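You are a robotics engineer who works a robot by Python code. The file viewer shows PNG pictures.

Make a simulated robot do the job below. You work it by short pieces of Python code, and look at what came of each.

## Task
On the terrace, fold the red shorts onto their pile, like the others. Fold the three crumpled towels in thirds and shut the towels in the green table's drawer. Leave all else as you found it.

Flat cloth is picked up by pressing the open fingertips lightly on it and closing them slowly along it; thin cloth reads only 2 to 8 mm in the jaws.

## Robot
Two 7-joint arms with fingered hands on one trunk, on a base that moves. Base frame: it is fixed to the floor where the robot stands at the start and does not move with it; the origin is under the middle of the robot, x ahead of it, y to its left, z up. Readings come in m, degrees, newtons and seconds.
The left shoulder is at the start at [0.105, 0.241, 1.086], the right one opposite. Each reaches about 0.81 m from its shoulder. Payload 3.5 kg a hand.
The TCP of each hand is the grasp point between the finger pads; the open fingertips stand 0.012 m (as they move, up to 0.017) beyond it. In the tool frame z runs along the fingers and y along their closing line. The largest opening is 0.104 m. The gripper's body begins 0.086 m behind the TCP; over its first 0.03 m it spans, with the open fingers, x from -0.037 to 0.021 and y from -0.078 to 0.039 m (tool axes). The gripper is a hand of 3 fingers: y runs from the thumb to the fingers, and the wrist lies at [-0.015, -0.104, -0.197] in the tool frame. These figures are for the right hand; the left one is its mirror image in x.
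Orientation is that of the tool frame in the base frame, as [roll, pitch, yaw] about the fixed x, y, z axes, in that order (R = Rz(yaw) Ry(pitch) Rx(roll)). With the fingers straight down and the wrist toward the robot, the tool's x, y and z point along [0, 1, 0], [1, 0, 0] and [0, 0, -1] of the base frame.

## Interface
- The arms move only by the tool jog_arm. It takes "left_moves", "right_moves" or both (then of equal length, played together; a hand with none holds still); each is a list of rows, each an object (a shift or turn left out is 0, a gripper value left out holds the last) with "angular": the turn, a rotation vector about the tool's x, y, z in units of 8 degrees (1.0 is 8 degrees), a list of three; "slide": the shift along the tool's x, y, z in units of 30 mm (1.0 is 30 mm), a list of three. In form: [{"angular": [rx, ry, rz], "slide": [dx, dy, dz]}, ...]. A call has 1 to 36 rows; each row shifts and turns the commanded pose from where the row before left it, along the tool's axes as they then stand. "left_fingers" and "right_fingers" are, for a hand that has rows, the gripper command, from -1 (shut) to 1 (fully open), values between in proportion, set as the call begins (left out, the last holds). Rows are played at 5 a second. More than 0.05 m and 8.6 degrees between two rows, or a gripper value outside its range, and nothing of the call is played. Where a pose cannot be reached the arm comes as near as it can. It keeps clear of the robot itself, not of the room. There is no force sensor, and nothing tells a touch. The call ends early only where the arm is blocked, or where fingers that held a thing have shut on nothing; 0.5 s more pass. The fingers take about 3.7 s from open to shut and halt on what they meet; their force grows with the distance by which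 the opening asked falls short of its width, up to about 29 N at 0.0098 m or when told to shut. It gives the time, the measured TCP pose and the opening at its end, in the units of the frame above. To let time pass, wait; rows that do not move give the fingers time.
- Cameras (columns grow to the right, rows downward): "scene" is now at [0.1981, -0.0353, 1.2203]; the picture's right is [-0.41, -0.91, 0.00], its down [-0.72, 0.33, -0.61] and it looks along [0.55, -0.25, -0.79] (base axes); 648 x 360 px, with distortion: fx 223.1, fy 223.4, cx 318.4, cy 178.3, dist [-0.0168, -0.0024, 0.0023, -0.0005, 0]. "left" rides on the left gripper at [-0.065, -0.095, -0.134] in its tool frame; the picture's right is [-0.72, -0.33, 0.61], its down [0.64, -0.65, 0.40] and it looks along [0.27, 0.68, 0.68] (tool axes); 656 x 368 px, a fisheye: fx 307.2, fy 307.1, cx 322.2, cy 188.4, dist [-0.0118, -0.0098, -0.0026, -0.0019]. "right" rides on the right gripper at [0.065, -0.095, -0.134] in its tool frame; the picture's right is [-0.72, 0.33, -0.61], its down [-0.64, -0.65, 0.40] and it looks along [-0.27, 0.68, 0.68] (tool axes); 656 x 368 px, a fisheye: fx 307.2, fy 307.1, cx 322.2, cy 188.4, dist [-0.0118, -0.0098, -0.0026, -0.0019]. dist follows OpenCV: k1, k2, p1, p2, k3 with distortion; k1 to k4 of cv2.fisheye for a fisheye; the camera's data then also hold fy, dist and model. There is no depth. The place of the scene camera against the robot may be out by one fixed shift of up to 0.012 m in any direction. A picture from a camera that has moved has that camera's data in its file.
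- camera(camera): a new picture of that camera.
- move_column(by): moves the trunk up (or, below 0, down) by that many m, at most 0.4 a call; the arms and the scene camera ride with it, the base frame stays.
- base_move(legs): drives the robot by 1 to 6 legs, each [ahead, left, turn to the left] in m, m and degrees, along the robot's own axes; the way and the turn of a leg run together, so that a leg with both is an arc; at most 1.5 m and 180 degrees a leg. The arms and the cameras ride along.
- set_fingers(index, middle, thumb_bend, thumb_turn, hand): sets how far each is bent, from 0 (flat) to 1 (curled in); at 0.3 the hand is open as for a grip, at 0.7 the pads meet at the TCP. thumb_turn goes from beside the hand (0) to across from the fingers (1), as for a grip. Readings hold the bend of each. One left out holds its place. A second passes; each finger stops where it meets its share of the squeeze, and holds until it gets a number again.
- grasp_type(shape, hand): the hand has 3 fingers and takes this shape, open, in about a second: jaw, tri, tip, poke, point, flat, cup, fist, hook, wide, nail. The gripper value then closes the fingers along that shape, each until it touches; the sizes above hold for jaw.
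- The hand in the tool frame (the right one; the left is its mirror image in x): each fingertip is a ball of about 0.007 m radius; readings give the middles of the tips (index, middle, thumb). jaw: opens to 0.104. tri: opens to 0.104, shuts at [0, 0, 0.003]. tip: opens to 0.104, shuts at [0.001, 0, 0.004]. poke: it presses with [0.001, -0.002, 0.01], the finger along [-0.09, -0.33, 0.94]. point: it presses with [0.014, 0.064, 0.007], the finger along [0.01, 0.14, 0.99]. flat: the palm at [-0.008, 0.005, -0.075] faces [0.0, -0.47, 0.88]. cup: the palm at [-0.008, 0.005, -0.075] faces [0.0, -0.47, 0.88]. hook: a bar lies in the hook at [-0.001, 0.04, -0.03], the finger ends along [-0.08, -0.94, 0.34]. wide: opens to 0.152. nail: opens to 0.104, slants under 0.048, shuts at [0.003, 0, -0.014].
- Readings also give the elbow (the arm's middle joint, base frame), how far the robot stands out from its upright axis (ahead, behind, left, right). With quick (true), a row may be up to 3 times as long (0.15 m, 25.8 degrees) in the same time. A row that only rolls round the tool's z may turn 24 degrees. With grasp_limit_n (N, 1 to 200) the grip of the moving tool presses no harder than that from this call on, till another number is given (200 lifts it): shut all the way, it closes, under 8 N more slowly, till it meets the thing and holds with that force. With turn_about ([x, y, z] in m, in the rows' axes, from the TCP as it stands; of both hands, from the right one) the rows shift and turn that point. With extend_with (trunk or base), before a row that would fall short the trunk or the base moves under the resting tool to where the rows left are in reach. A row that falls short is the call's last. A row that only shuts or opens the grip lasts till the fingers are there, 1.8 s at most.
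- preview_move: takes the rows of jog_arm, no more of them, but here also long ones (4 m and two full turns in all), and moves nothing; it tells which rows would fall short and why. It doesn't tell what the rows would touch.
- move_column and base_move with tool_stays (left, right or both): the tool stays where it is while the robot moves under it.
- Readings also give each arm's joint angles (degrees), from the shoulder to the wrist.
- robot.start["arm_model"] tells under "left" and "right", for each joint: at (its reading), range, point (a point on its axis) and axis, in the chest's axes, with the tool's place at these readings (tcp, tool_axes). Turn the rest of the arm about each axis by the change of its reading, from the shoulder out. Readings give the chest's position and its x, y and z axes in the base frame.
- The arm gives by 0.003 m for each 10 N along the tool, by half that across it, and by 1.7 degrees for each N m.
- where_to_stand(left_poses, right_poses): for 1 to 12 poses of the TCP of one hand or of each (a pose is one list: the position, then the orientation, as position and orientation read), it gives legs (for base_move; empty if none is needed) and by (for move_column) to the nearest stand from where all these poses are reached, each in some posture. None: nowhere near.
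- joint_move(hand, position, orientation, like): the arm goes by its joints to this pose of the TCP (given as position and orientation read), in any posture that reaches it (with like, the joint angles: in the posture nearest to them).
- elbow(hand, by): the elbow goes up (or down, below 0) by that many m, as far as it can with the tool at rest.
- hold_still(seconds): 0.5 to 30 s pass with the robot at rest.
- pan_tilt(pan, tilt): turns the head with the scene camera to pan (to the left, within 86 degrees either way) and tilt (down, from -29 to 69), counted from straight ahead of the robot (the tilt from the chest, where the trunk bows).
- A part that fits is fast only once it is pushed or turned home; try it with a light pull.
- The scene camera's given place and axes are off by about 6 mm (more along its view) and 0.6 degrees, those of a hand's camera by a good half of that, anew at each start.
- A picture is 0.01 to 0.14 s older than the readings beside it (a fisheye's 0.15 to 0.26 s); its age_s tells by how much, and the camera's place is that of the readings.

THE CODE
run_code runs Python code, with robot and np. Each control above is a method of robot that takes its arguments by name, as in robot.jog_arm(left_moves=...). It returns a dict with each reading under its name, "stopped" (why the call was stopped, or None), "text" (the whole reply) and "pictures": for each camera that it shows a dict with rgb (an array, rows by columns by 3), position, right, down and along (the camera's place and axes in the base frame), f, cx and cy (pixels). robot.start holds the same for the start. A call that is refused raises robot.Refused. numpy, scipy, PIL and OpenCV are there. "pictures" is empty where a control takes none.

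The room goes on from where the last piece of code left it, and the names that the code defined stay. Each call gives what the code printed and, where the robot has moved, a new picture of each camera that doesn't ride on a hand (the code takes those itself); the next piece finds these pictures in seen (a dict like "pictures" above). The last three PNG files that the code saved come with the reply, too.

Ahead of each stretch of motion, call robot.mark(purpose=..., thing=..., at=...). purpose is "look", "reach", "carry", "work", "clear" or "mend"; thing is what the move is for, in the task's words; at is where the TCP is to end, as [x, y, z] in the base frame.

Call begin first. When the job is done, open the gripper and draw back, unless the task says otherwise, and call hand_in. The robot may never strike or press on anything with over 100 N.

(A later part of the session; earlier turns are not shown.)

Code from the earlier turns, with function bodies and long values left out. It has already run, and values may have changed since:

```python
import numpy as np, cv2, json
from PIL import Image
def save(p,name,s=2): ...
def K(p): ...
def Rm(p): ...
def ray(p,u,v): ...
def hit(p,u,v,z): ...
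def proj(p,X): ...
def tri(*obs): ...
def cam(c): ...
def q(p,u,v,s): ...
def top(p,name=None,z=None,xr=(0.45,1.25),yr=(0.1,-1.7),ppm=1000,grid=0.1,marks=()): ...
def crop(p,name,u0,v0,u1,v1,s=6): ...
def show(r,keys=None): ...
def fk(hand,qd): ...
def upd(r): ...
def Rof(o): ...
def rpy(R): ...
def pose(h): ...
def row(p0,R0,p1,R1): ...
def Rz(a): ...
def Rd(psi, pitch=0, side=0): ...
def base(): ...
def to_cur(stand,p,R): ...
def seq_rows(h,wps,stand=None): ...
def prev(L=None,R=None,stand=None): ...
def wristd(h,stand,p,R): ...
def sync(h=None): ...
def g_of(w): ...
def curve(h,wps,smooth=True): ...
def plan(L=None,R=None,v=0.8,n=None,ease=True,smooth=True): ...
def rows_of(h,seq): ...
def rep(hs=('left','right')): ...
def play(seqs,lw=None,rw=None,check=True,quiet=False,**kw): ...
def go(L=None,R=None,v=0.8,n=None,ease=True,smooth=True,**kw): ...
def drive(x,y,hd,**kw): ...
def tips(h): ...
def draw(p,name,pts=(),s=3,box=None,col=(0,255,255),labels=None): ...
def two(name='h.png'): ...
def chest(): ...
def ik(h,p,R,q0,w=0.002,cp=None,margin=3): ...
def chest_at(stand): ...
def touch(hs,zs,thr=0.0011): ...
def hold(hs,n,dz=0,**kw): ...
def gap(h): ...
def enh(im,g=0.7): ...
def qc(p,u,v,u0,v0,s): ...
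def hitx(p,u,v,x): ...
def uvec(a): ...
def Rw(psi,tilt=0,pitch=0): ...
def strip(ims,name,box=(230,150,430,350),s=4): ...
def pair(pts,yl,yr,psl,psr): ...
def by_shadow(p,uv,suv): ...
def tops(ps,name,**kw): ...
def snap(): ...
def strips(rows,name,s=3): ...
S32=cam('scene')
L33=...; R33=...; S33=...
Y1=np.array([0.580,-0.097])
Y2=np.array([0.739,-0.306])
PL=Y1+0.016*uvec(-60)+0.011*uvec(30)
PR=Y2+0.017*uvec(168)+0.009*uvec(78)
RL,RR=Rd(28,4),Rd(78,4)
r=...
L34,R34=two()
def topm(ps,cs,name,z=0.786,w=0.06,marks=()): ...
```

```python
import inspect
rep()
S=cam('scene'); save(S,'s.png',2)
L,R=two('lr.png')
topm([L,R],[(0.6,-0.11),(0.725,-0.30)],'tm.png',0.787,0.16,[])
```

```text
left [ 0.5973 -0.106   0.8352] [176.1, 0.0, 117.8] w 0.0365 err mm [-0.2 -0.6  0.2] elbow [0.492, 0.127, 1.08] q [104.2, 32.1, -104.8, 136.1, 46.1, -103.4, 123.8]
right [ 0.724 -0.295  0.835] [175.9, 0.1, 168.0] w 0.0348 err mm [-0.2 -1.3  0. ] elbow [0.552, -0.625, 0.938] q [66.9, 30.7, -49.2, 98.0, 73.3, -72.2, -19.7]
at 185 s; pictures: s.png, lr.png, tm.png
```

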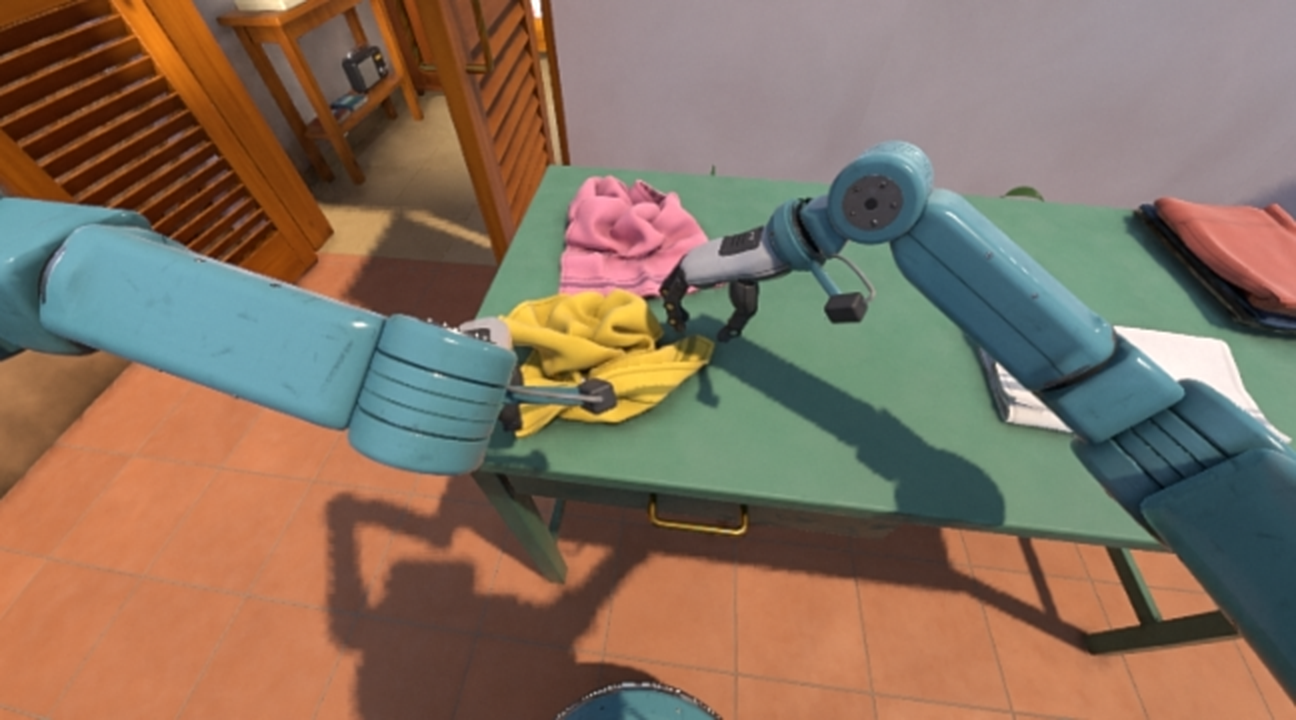

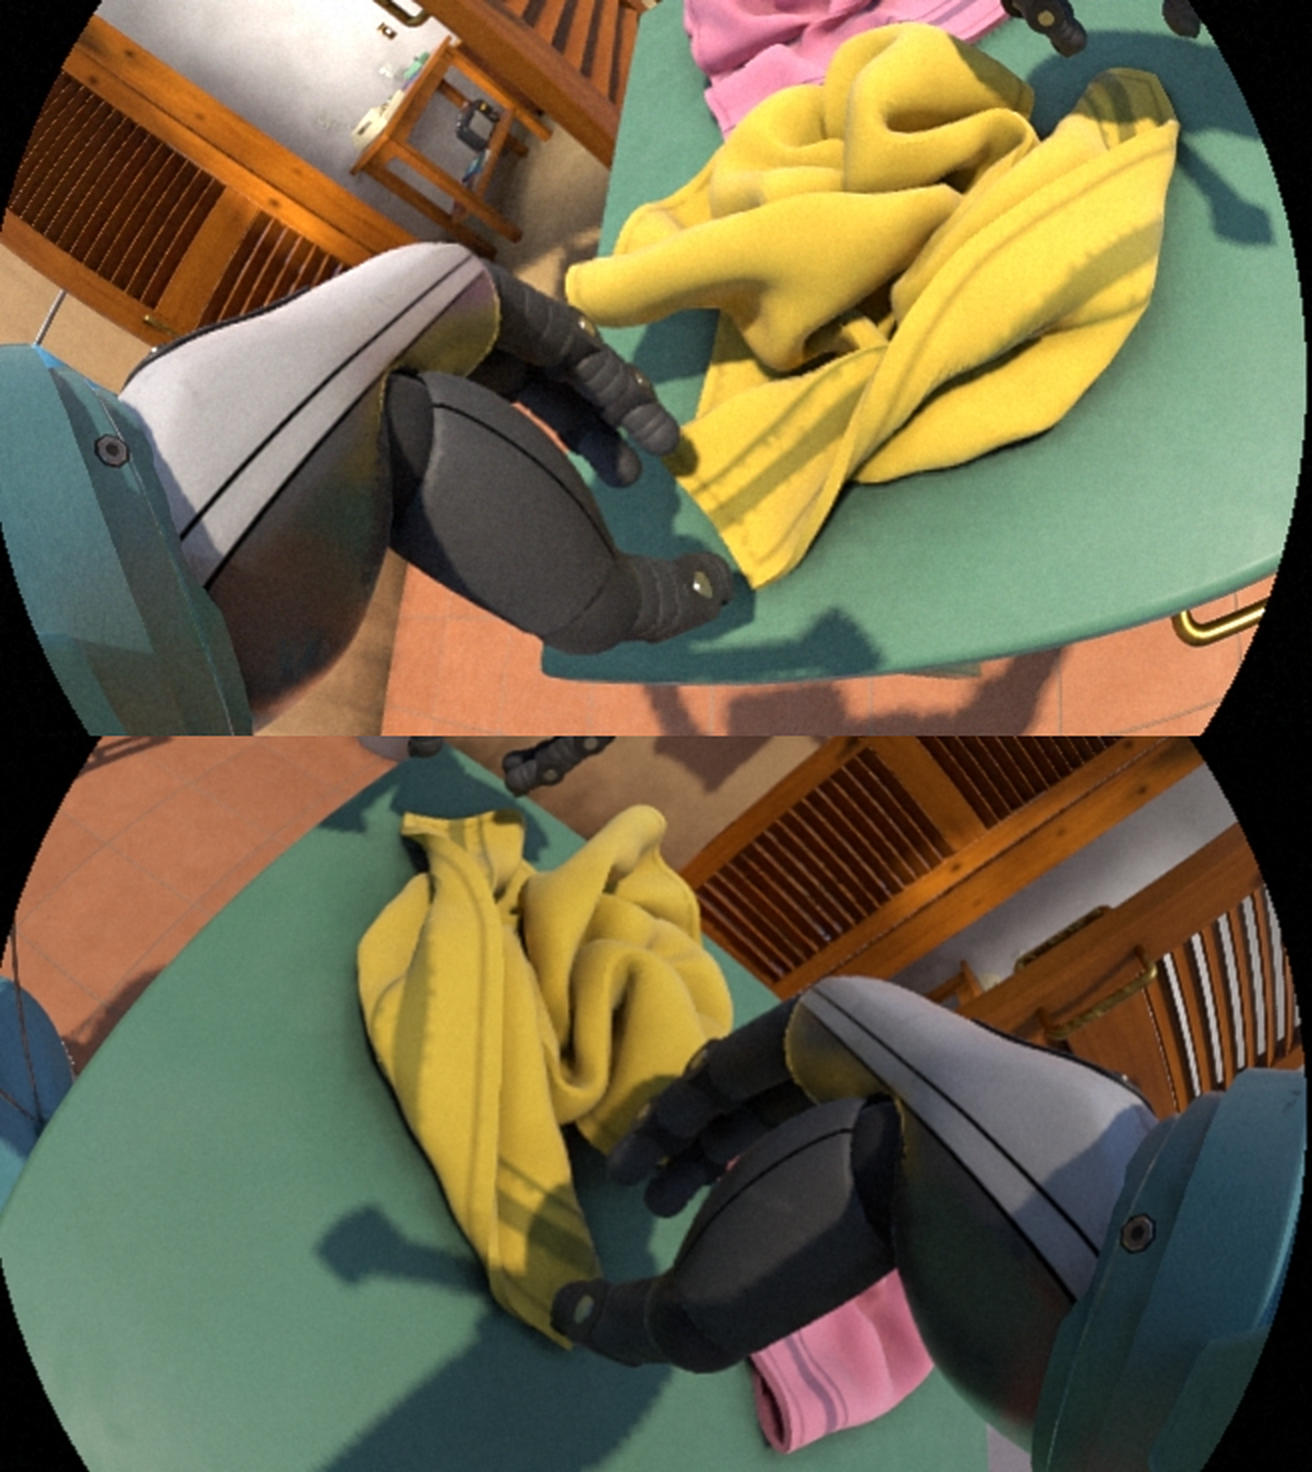

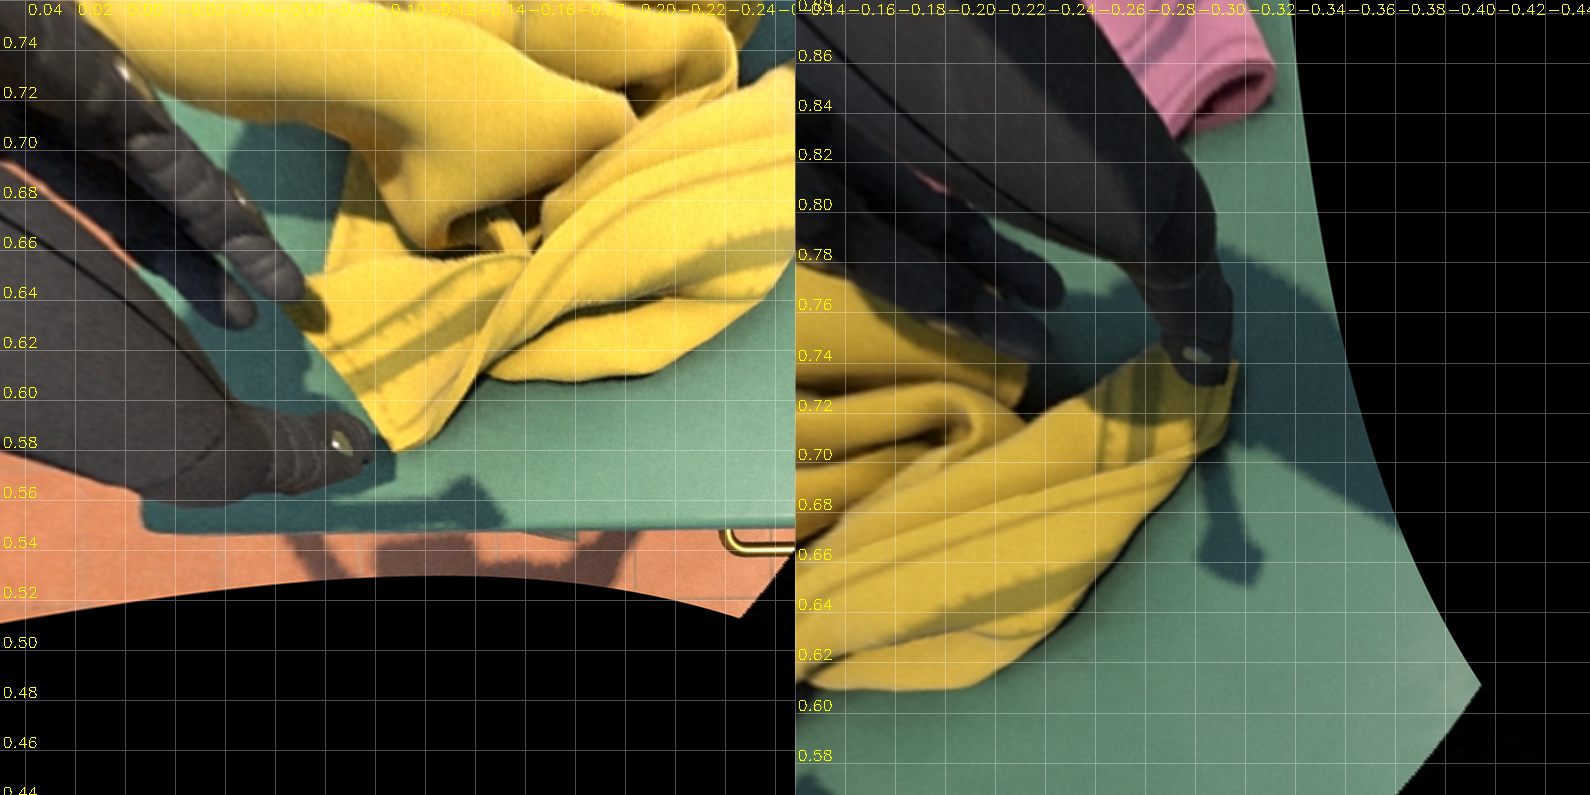

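```python
PL=np.array([0.597,-0.114]); PR=np.array([0.725,-0.304])
def landing(h,P,Rm,z=0.793):
    p,Rc=pose(h)[:2]
    T=tips(h)
    out=[]
    for t in T:
        loc=Rc.T@(np.array(t)-p)
        out.append(np.array([P[0],P[1],z])+Rm@loc)
    return out
print(tips('left'))
ml=landing('left',PL,RL); mr=landing('right',PR,RR)
print(np.round(ml,4),np.round(mr,4))
topm([L,R],[(0.6,-0.11),(0.725,-0.30)],'tm.png',0.787,0.06,[m[:2] for m in ml+mr])
topm([R,L],[(0.6,-0.11),(0.725,-0.30)],'tm2.png',0.787,0.06,[m[:2] for m in ml+mr])
```

```text
[[ 0.62167723 -0.10015632  0.83324751]
 [ 0.61281545 -0.08504522  0.83309332]
 [ 0.57516148 -0.11835061  0.83056552]]
[[ 0.6214 -0.1081  0.7911]
 [ 0.6124 -0.093   0.7909]
 [ 0.5749 -0.1264  0.7883]] [[ 0.723  -0.2787  0.7913]
 [ 0.7412 -0.2815  0.7913]
 [ 0.7193 -0.3294  0.7881]]
at 185 s; pictures: tm.png, tm2.png
```

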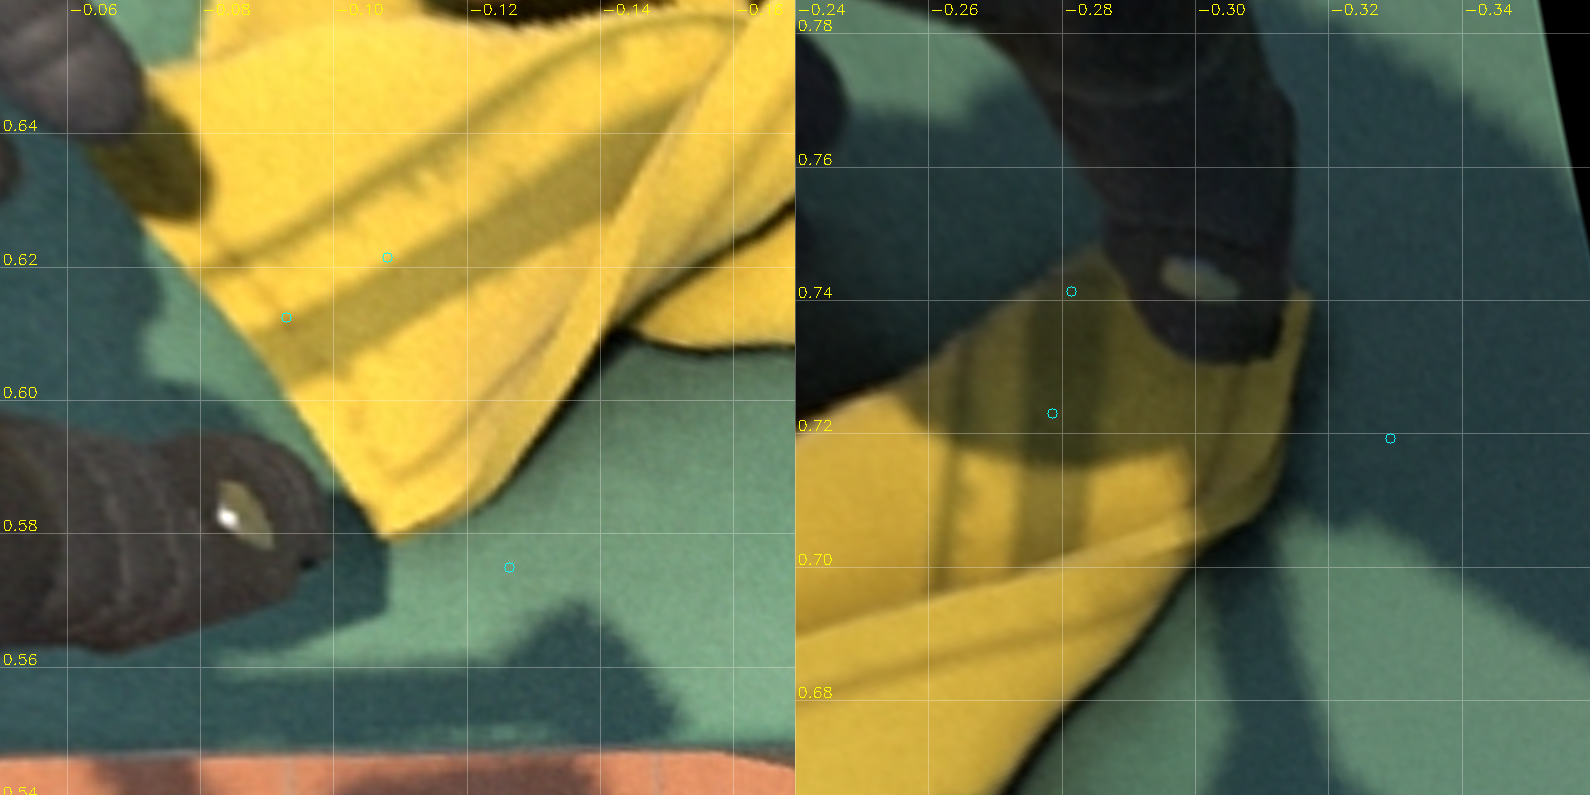

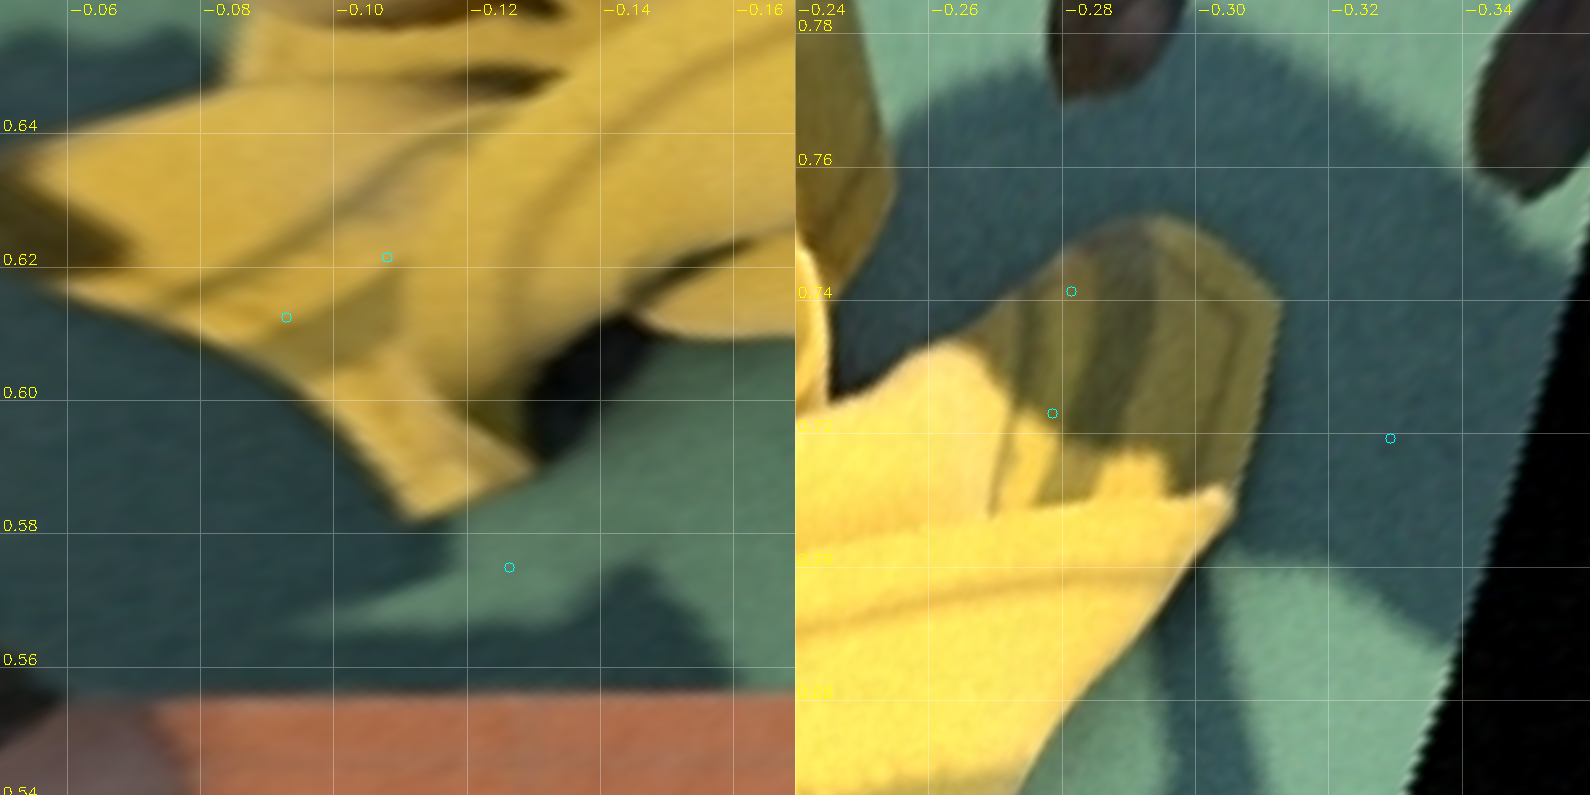

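```python
robot.mark(purpose='reach',thing='yellow towel',at=[0.597,-0.114,0.793])
r=go(L=[([PL[0],PL[1],0.815],RL),([PL[0],PL[1],0.7935],RL)],R=[([PR[0],PR[1],0.815],RR),([PR[0],PR[1],0.7935],RR)],v=0.4)
hs=('left','right')
L,R=two('lr.png')
```

```text
left [ 0.5974 -0.1146  0.7938] [176.1, 0.0, 117.8] w 0.0365 err mm [ 0.4 -0.6  0.3] elbow [0.497, 0.115, 1.052] q [98.7, 29.4, -108.7, 132.6, 39.1, -102.3, 125.8]
right [ 0.7244 -0.305   0.7944] [175.8, 0.2, 168.1] w 0.035 err mm [-0.6 -1.   0.9] elbow [0.538, -0.633, 0.922] q [62.3, 31.9, -49.8, 96.4, 72.2, -68.0, -24.1]
at 186 s; pictures: scene, lr.png
```

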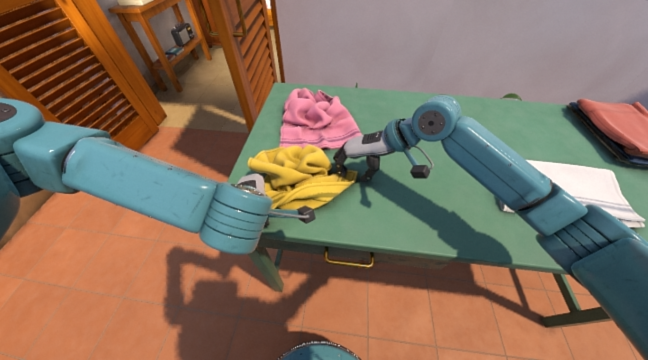

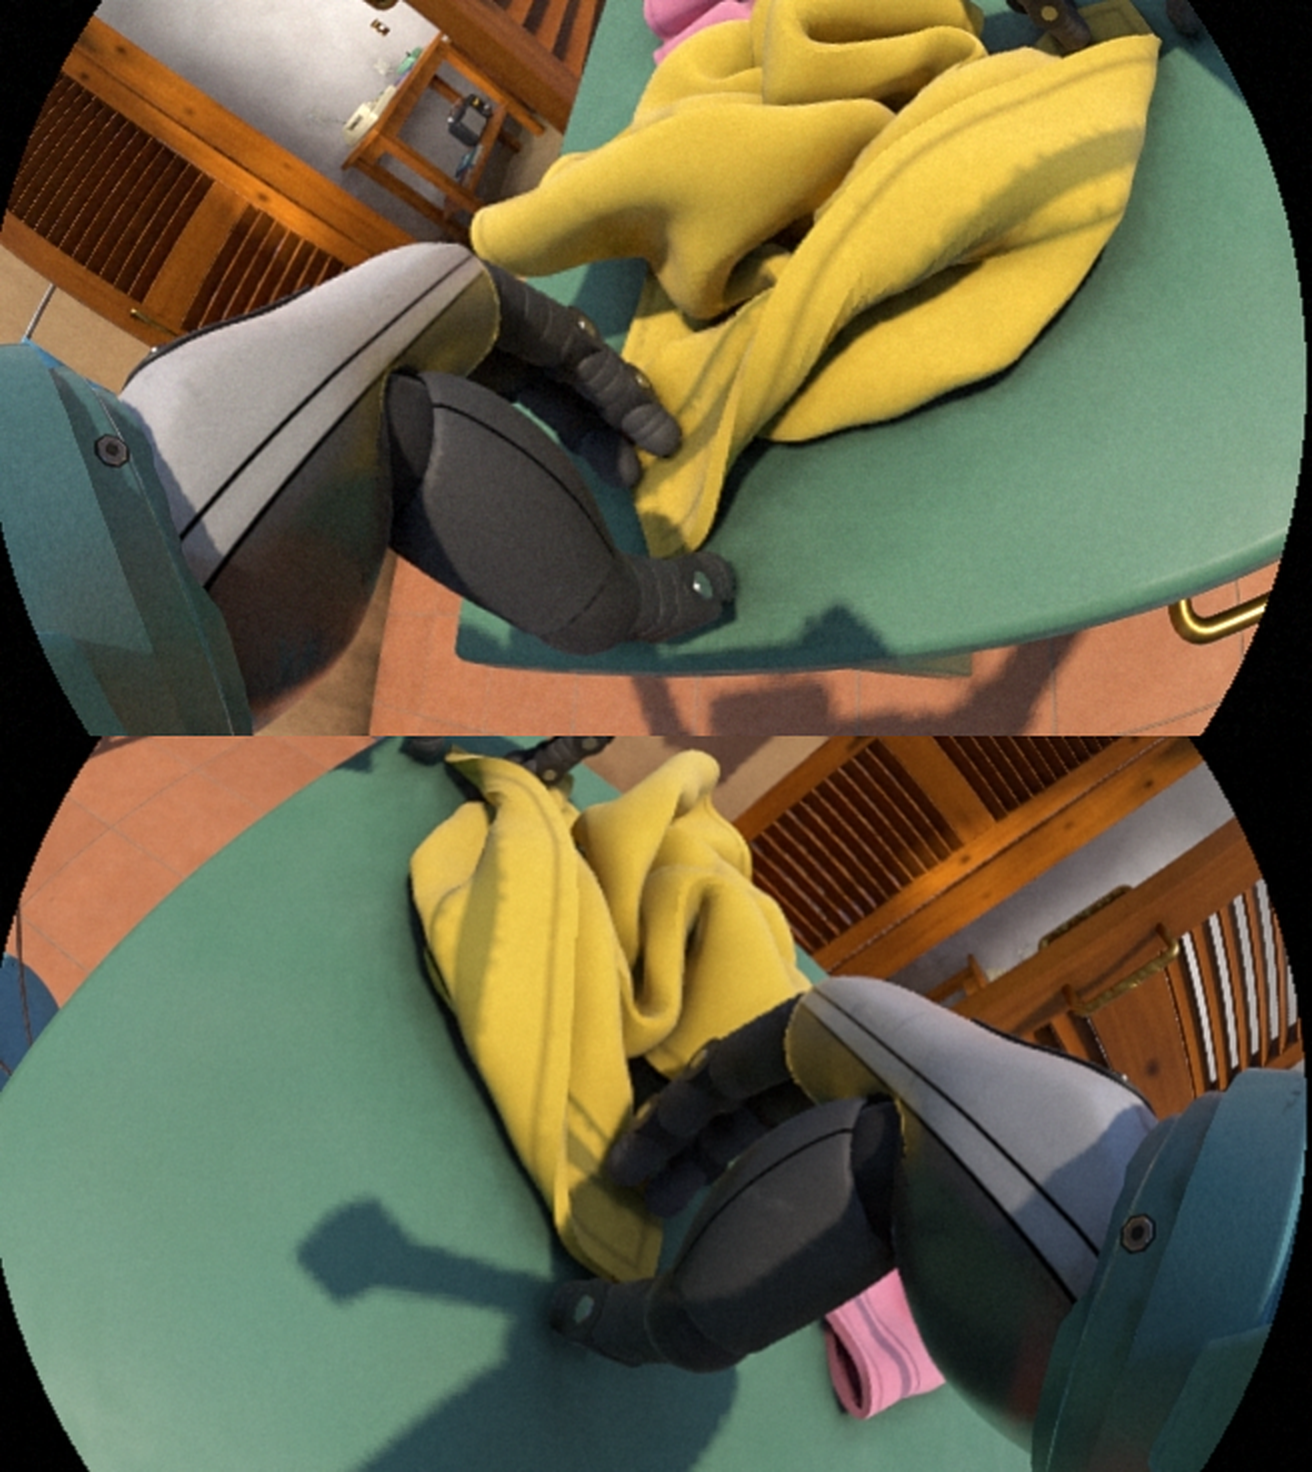

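```python
r=hold(hs,4,dz=-0.001,lw=0.02,rw=0.02)
L,R=two('lr.png')
print([gap(h) for h in hs])
```

```text
left [ 0.597  -0.1146  0.7929] [176.1, 0.0, 117.7] w 0.018 err mm [ 0.  -0.6  0.4] elbow [0.497, 0.115, 1.051] q [98.6, 29.4, -108.8, 132.6, 39.0, -102.3, 125.9]
right [ 0.7243 -0.3052  0.793 ] [175.9, 0.2, 168.0] w 0.0176 err mm [-0.7 -1.2  0.5] elbow [0.538, -0.633, 0.921] q [62.2, 31.9, -49.8, 96.3, 72.1, -68.0, -24.2]
[0.0179, 0.0197]
at 187 s; pictures: scene, lr.png
```

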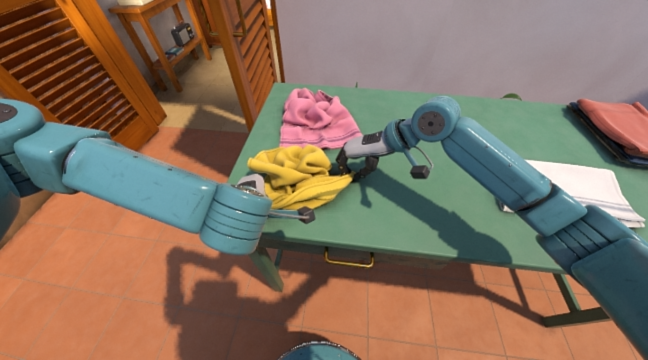

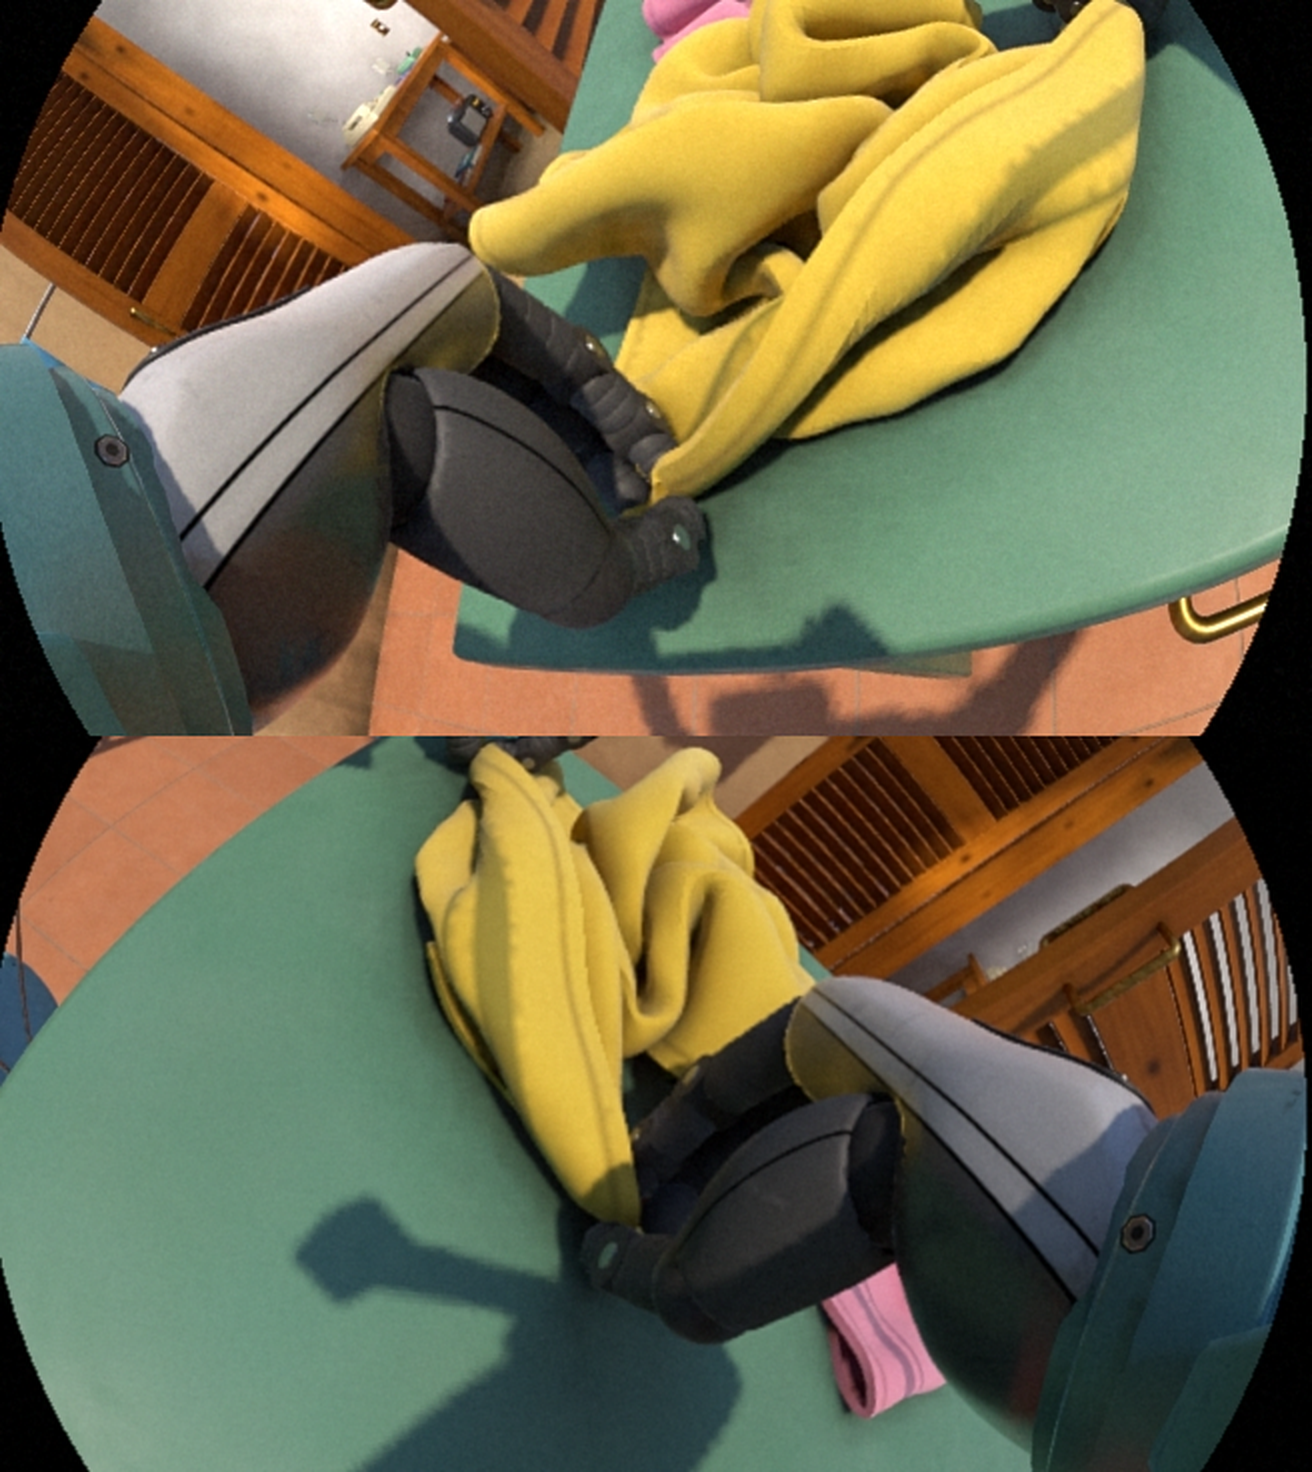

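```python
r=hold(hs,3,dz=-0.0005,lw=0,rw=0)
L,R=two('lr.png')
print([gap(h) for h in hs]); print(base())
```

```text
left [ 0.597  -0.1146  0.7939] [176.1, 0.0, 117.8] w 0.0022 err mm [ 0.  -0.6  1.9] elbow [0.497, 0.115, 1.051] q [98.7, 29.4, -108.7, 132.7, 39.0, -102.3, 125.9]
right [ 0.7244 -0.3049  0.7939] [175.8, 0.2, 168.0] w 0.007 err mm [-0.6 -0.9  1.9] elbow [0.538, -0.633, 0.922] q [62.2, 31.9, -49.8, 96.4, 72.2, -68.0, -24.1]
[0.0151, 0.0128]
[ 0.1702 -0.2957  7.7   ]
at 190 s; pictures: scene, lr.png
```

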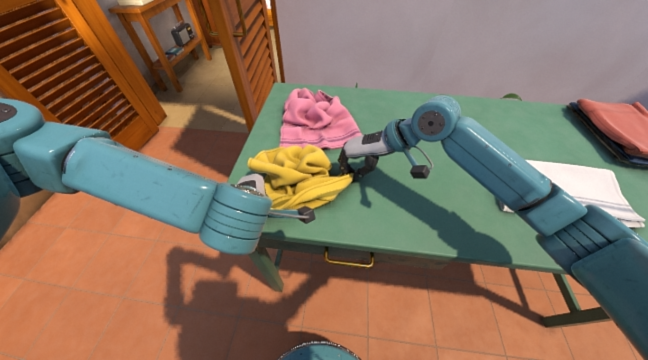

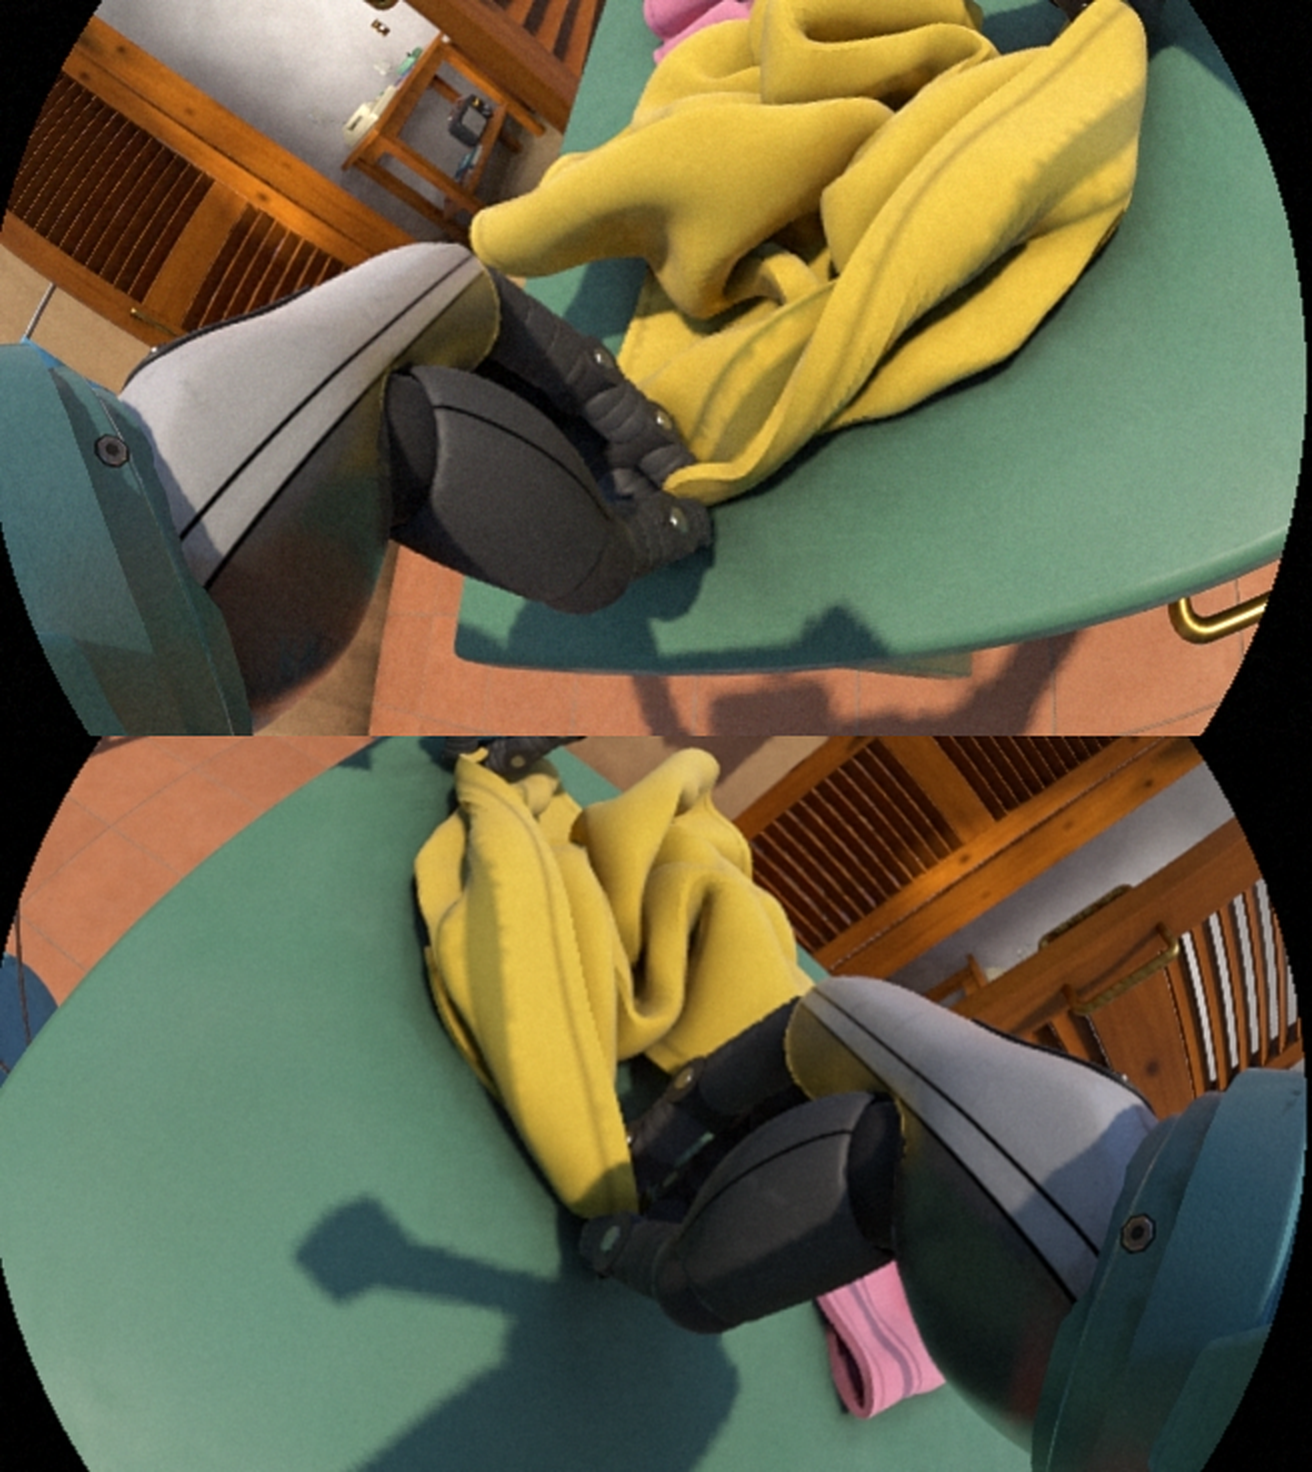

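```python
robot.mark(purpose='carry',thing='yellow towel',at=[0.72,-0.23,1.31])
Lp=[([0.60,-0.118,0.83],Rd(26,4)),([0.63,-0.15,0.95],Rw(14,5)),([0.66,-0.20,1.10],Rw(2,20)),([0.72,-0.235,1.31],Rw(0,48))]
Rp=[([0.721,-0.308,0.83],Rd(73,4)),([0.69,-0.37,0.95],Rw(38,5)),([0.675,-0.44,1.10],Rw(8,20)),([0.725,-0.485,1.31],Rw(0,48))]
r=go(L=Lp,R=Rp,v=0.8)
print([gap(h) for h in hs])
L,R=two('lr.png'); S=cam('scene'); save(S,'s.png',2)
```

```text
left [ 0.7203 -0.2373  1.3104] [132.2, -0.1, 90.0] w 0.0 err mm [ 0.3 -2.3  0.4] elbow [0.457, 0.04, 1.282] q [144.0, 15.9, -78.2, 98.6, 49.3, -85.8, 75.9]
right [ 0.7256 -0.4863  1.3103] [132.3, -0.1, 90.0] w 0.0044 err mm [ 0.6 -1.3  0.3] elbow [0.517, -0.716, 1.187] q [128.4, 51.3, -53.4, 118.7, 49.0, -99.0, 55.0]
[0.0098, 0.0115]
at 195 s; pictures: scene, lr.png, s.png
```

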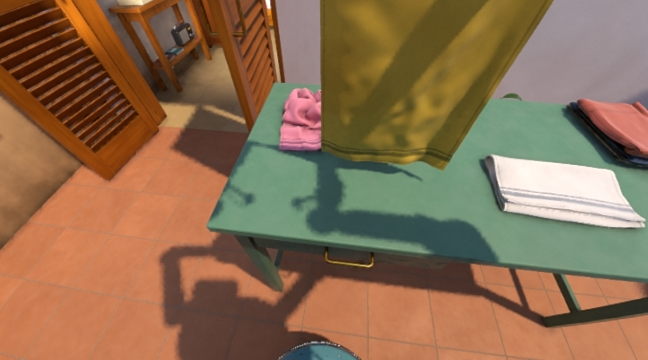

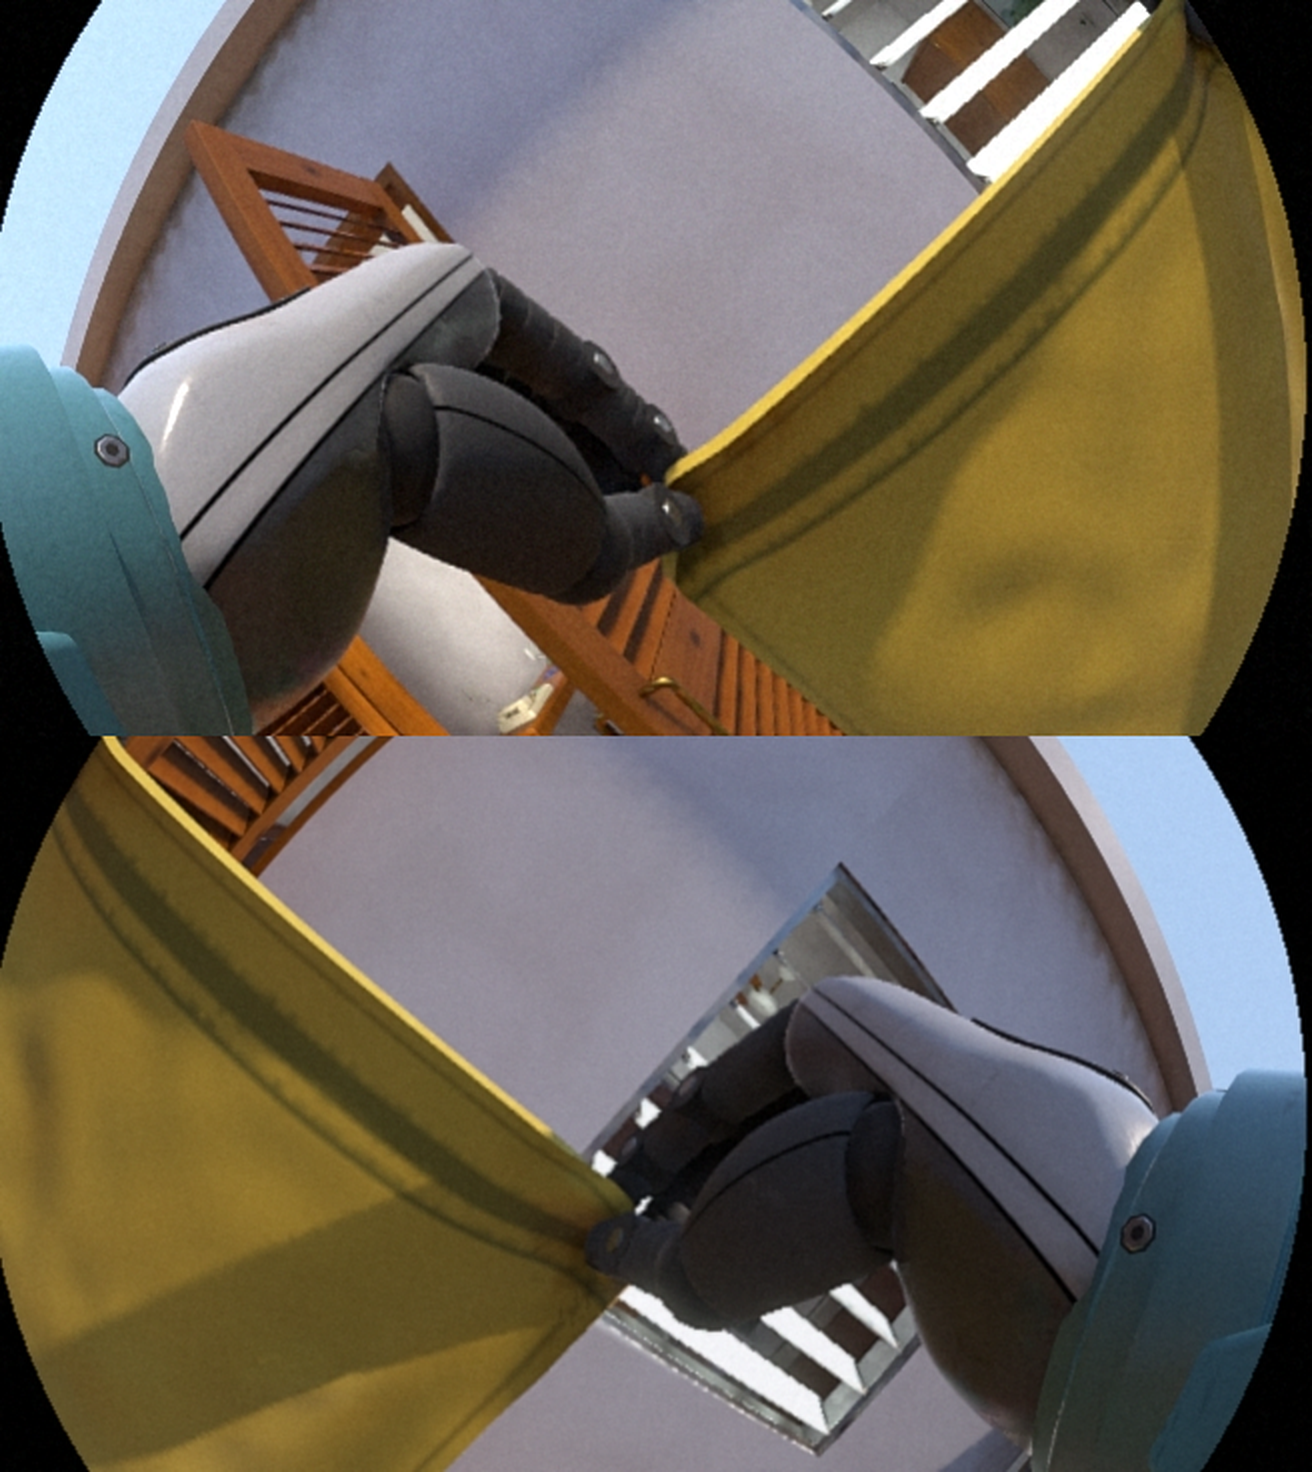

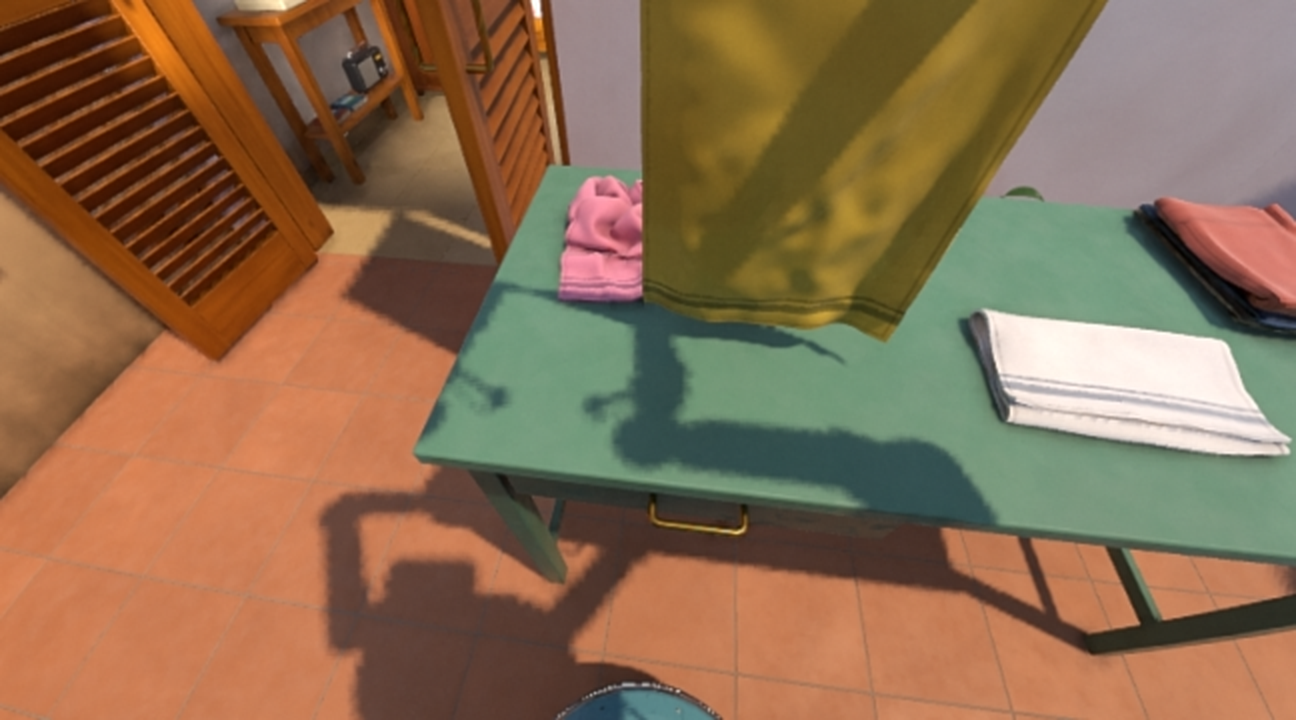

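```python
for (u,v) in [(645,303),(887,342),(740,322),(810,328),(642,2),(1103,2)]:
    print([np.round(hitx(S,u/2,v/2,x),3) for x in (0.70,0.725,0.75)])
# sun direction from the hand's shadow: 
print(np.round(hit(S,845/2,362/2,0.782),3), np.round(hit(S,500/2,287/2,0.782),3))
print(tips('left'),tips('right'))
top(S,'top.png',z=0.79,xr=(0.5,1.2),yr=(0.05,-1.05),ppm=1200)
```

```text
[array([ 0.7  , -0.233,  0.892]), array([ 0.725, -0.231,  0.867]), array([ 0.75 , -0.228,  0.842])]
[array([ 0.7  , -0.484,  0.872]), array([ 0.725, -0.5  ,  0.845]), array([ 0.75 , -0.517,  0.818])]
[array([ 0.7  , -0.333,  0.878]), array([ 0.725, -0.338,  0.852]), array([ 0.75 , -0.343,  0.826])]
[array([ 0.7  , -0.403,  0.88 ]), array([ 0.725, -0.414,  0.854]), array([ 0.75 , -0.424,  0.828])]
[array([ 0.7  , -0.228,  1.144]), array([ 0.725, -0.225,  1.138]), array([ 0.75 , -0.222,  1.132])]
[array([ 0.7  , -0.478,  1.157]), array([ 0.725, -0.495,  1.152]), array([ 0.75 , -0.511,  1.148])]
[ 0.742 -0.48   0.782] [ 0.813 -0.013  0.782]
[[ 0.72806007 -0.2433035   1.31239735]
 [ 0.72089264 -0.22749908  1.30987973]
 [ 0.7171191  -0.23738972  1.30450985]] [[ 0.73364079 -0.48140895  1.31543062]
 [ 0.73104337 -0.4956055   1.31344283]
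 [ 0.72378885 -0.48669367  1.30667443]]
at 195 s; pictures: top.png
```

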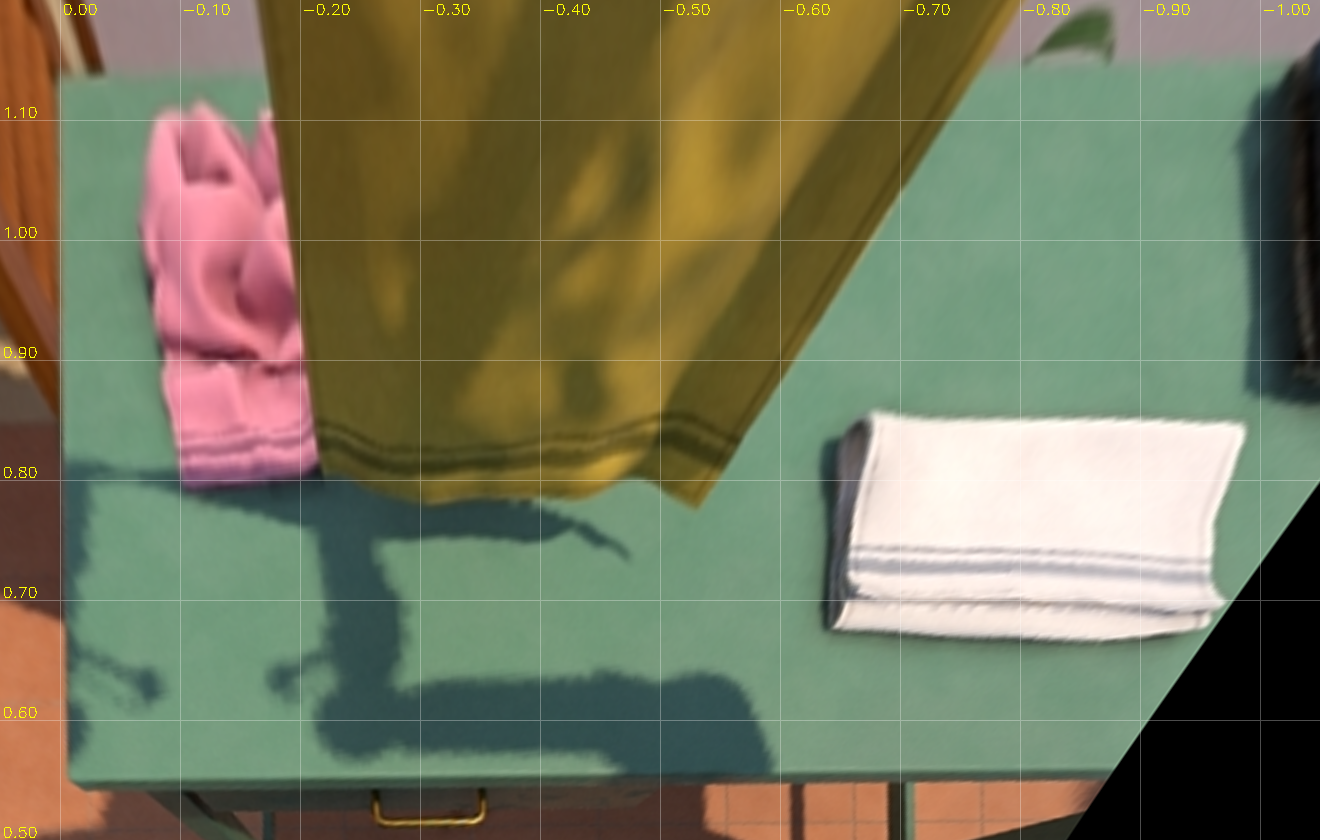

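```python
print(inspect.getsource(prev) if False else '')
yc=-0.478
yl,yr=yc+0.126,yc-0.126
pts=[(0.90,1.31,55),(1.01,1.285,66),(1.0,1.245,64),(0.945,1.185,54),(0.76,1.03,28),(0.70,0.985,18),(0.655,0.94,12),(0.66,0.918,8),(0.74,0.875,0),(0.805,0.806,-8)]
W=pair(pts,yl,yr,0,0)
print(W['L'][0])
for st in [(0.22,-0.478,0),(0.21,-0.478,0)]:
    print(st, prev(W['L'],W['R'],st))
```

```text
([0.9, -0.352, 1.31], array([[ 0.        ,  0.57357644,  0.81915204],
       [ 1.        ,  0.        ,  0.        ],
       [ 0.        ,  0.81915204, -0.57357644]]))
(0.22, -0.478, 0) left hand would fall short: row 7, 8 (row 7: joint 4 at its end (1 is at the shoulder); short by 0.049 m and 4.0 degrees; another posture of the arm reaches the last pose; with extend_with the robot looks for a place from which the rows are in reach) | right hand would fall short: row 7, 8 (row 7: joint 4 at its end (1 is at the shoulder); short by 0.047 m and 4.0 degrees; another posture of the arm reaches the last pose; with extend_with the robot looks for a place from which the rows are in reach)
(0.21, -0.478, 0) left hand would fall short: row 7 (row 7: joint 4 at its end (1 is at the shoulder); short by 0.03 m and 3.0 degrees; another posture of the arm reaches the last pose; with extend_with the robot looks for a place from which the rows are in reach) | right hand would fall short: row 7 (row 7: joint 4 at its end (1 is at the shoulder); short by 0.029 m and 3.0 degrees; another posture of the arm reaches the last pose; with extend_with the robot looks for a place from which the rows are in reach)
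at 197 s; pictures: scene
```

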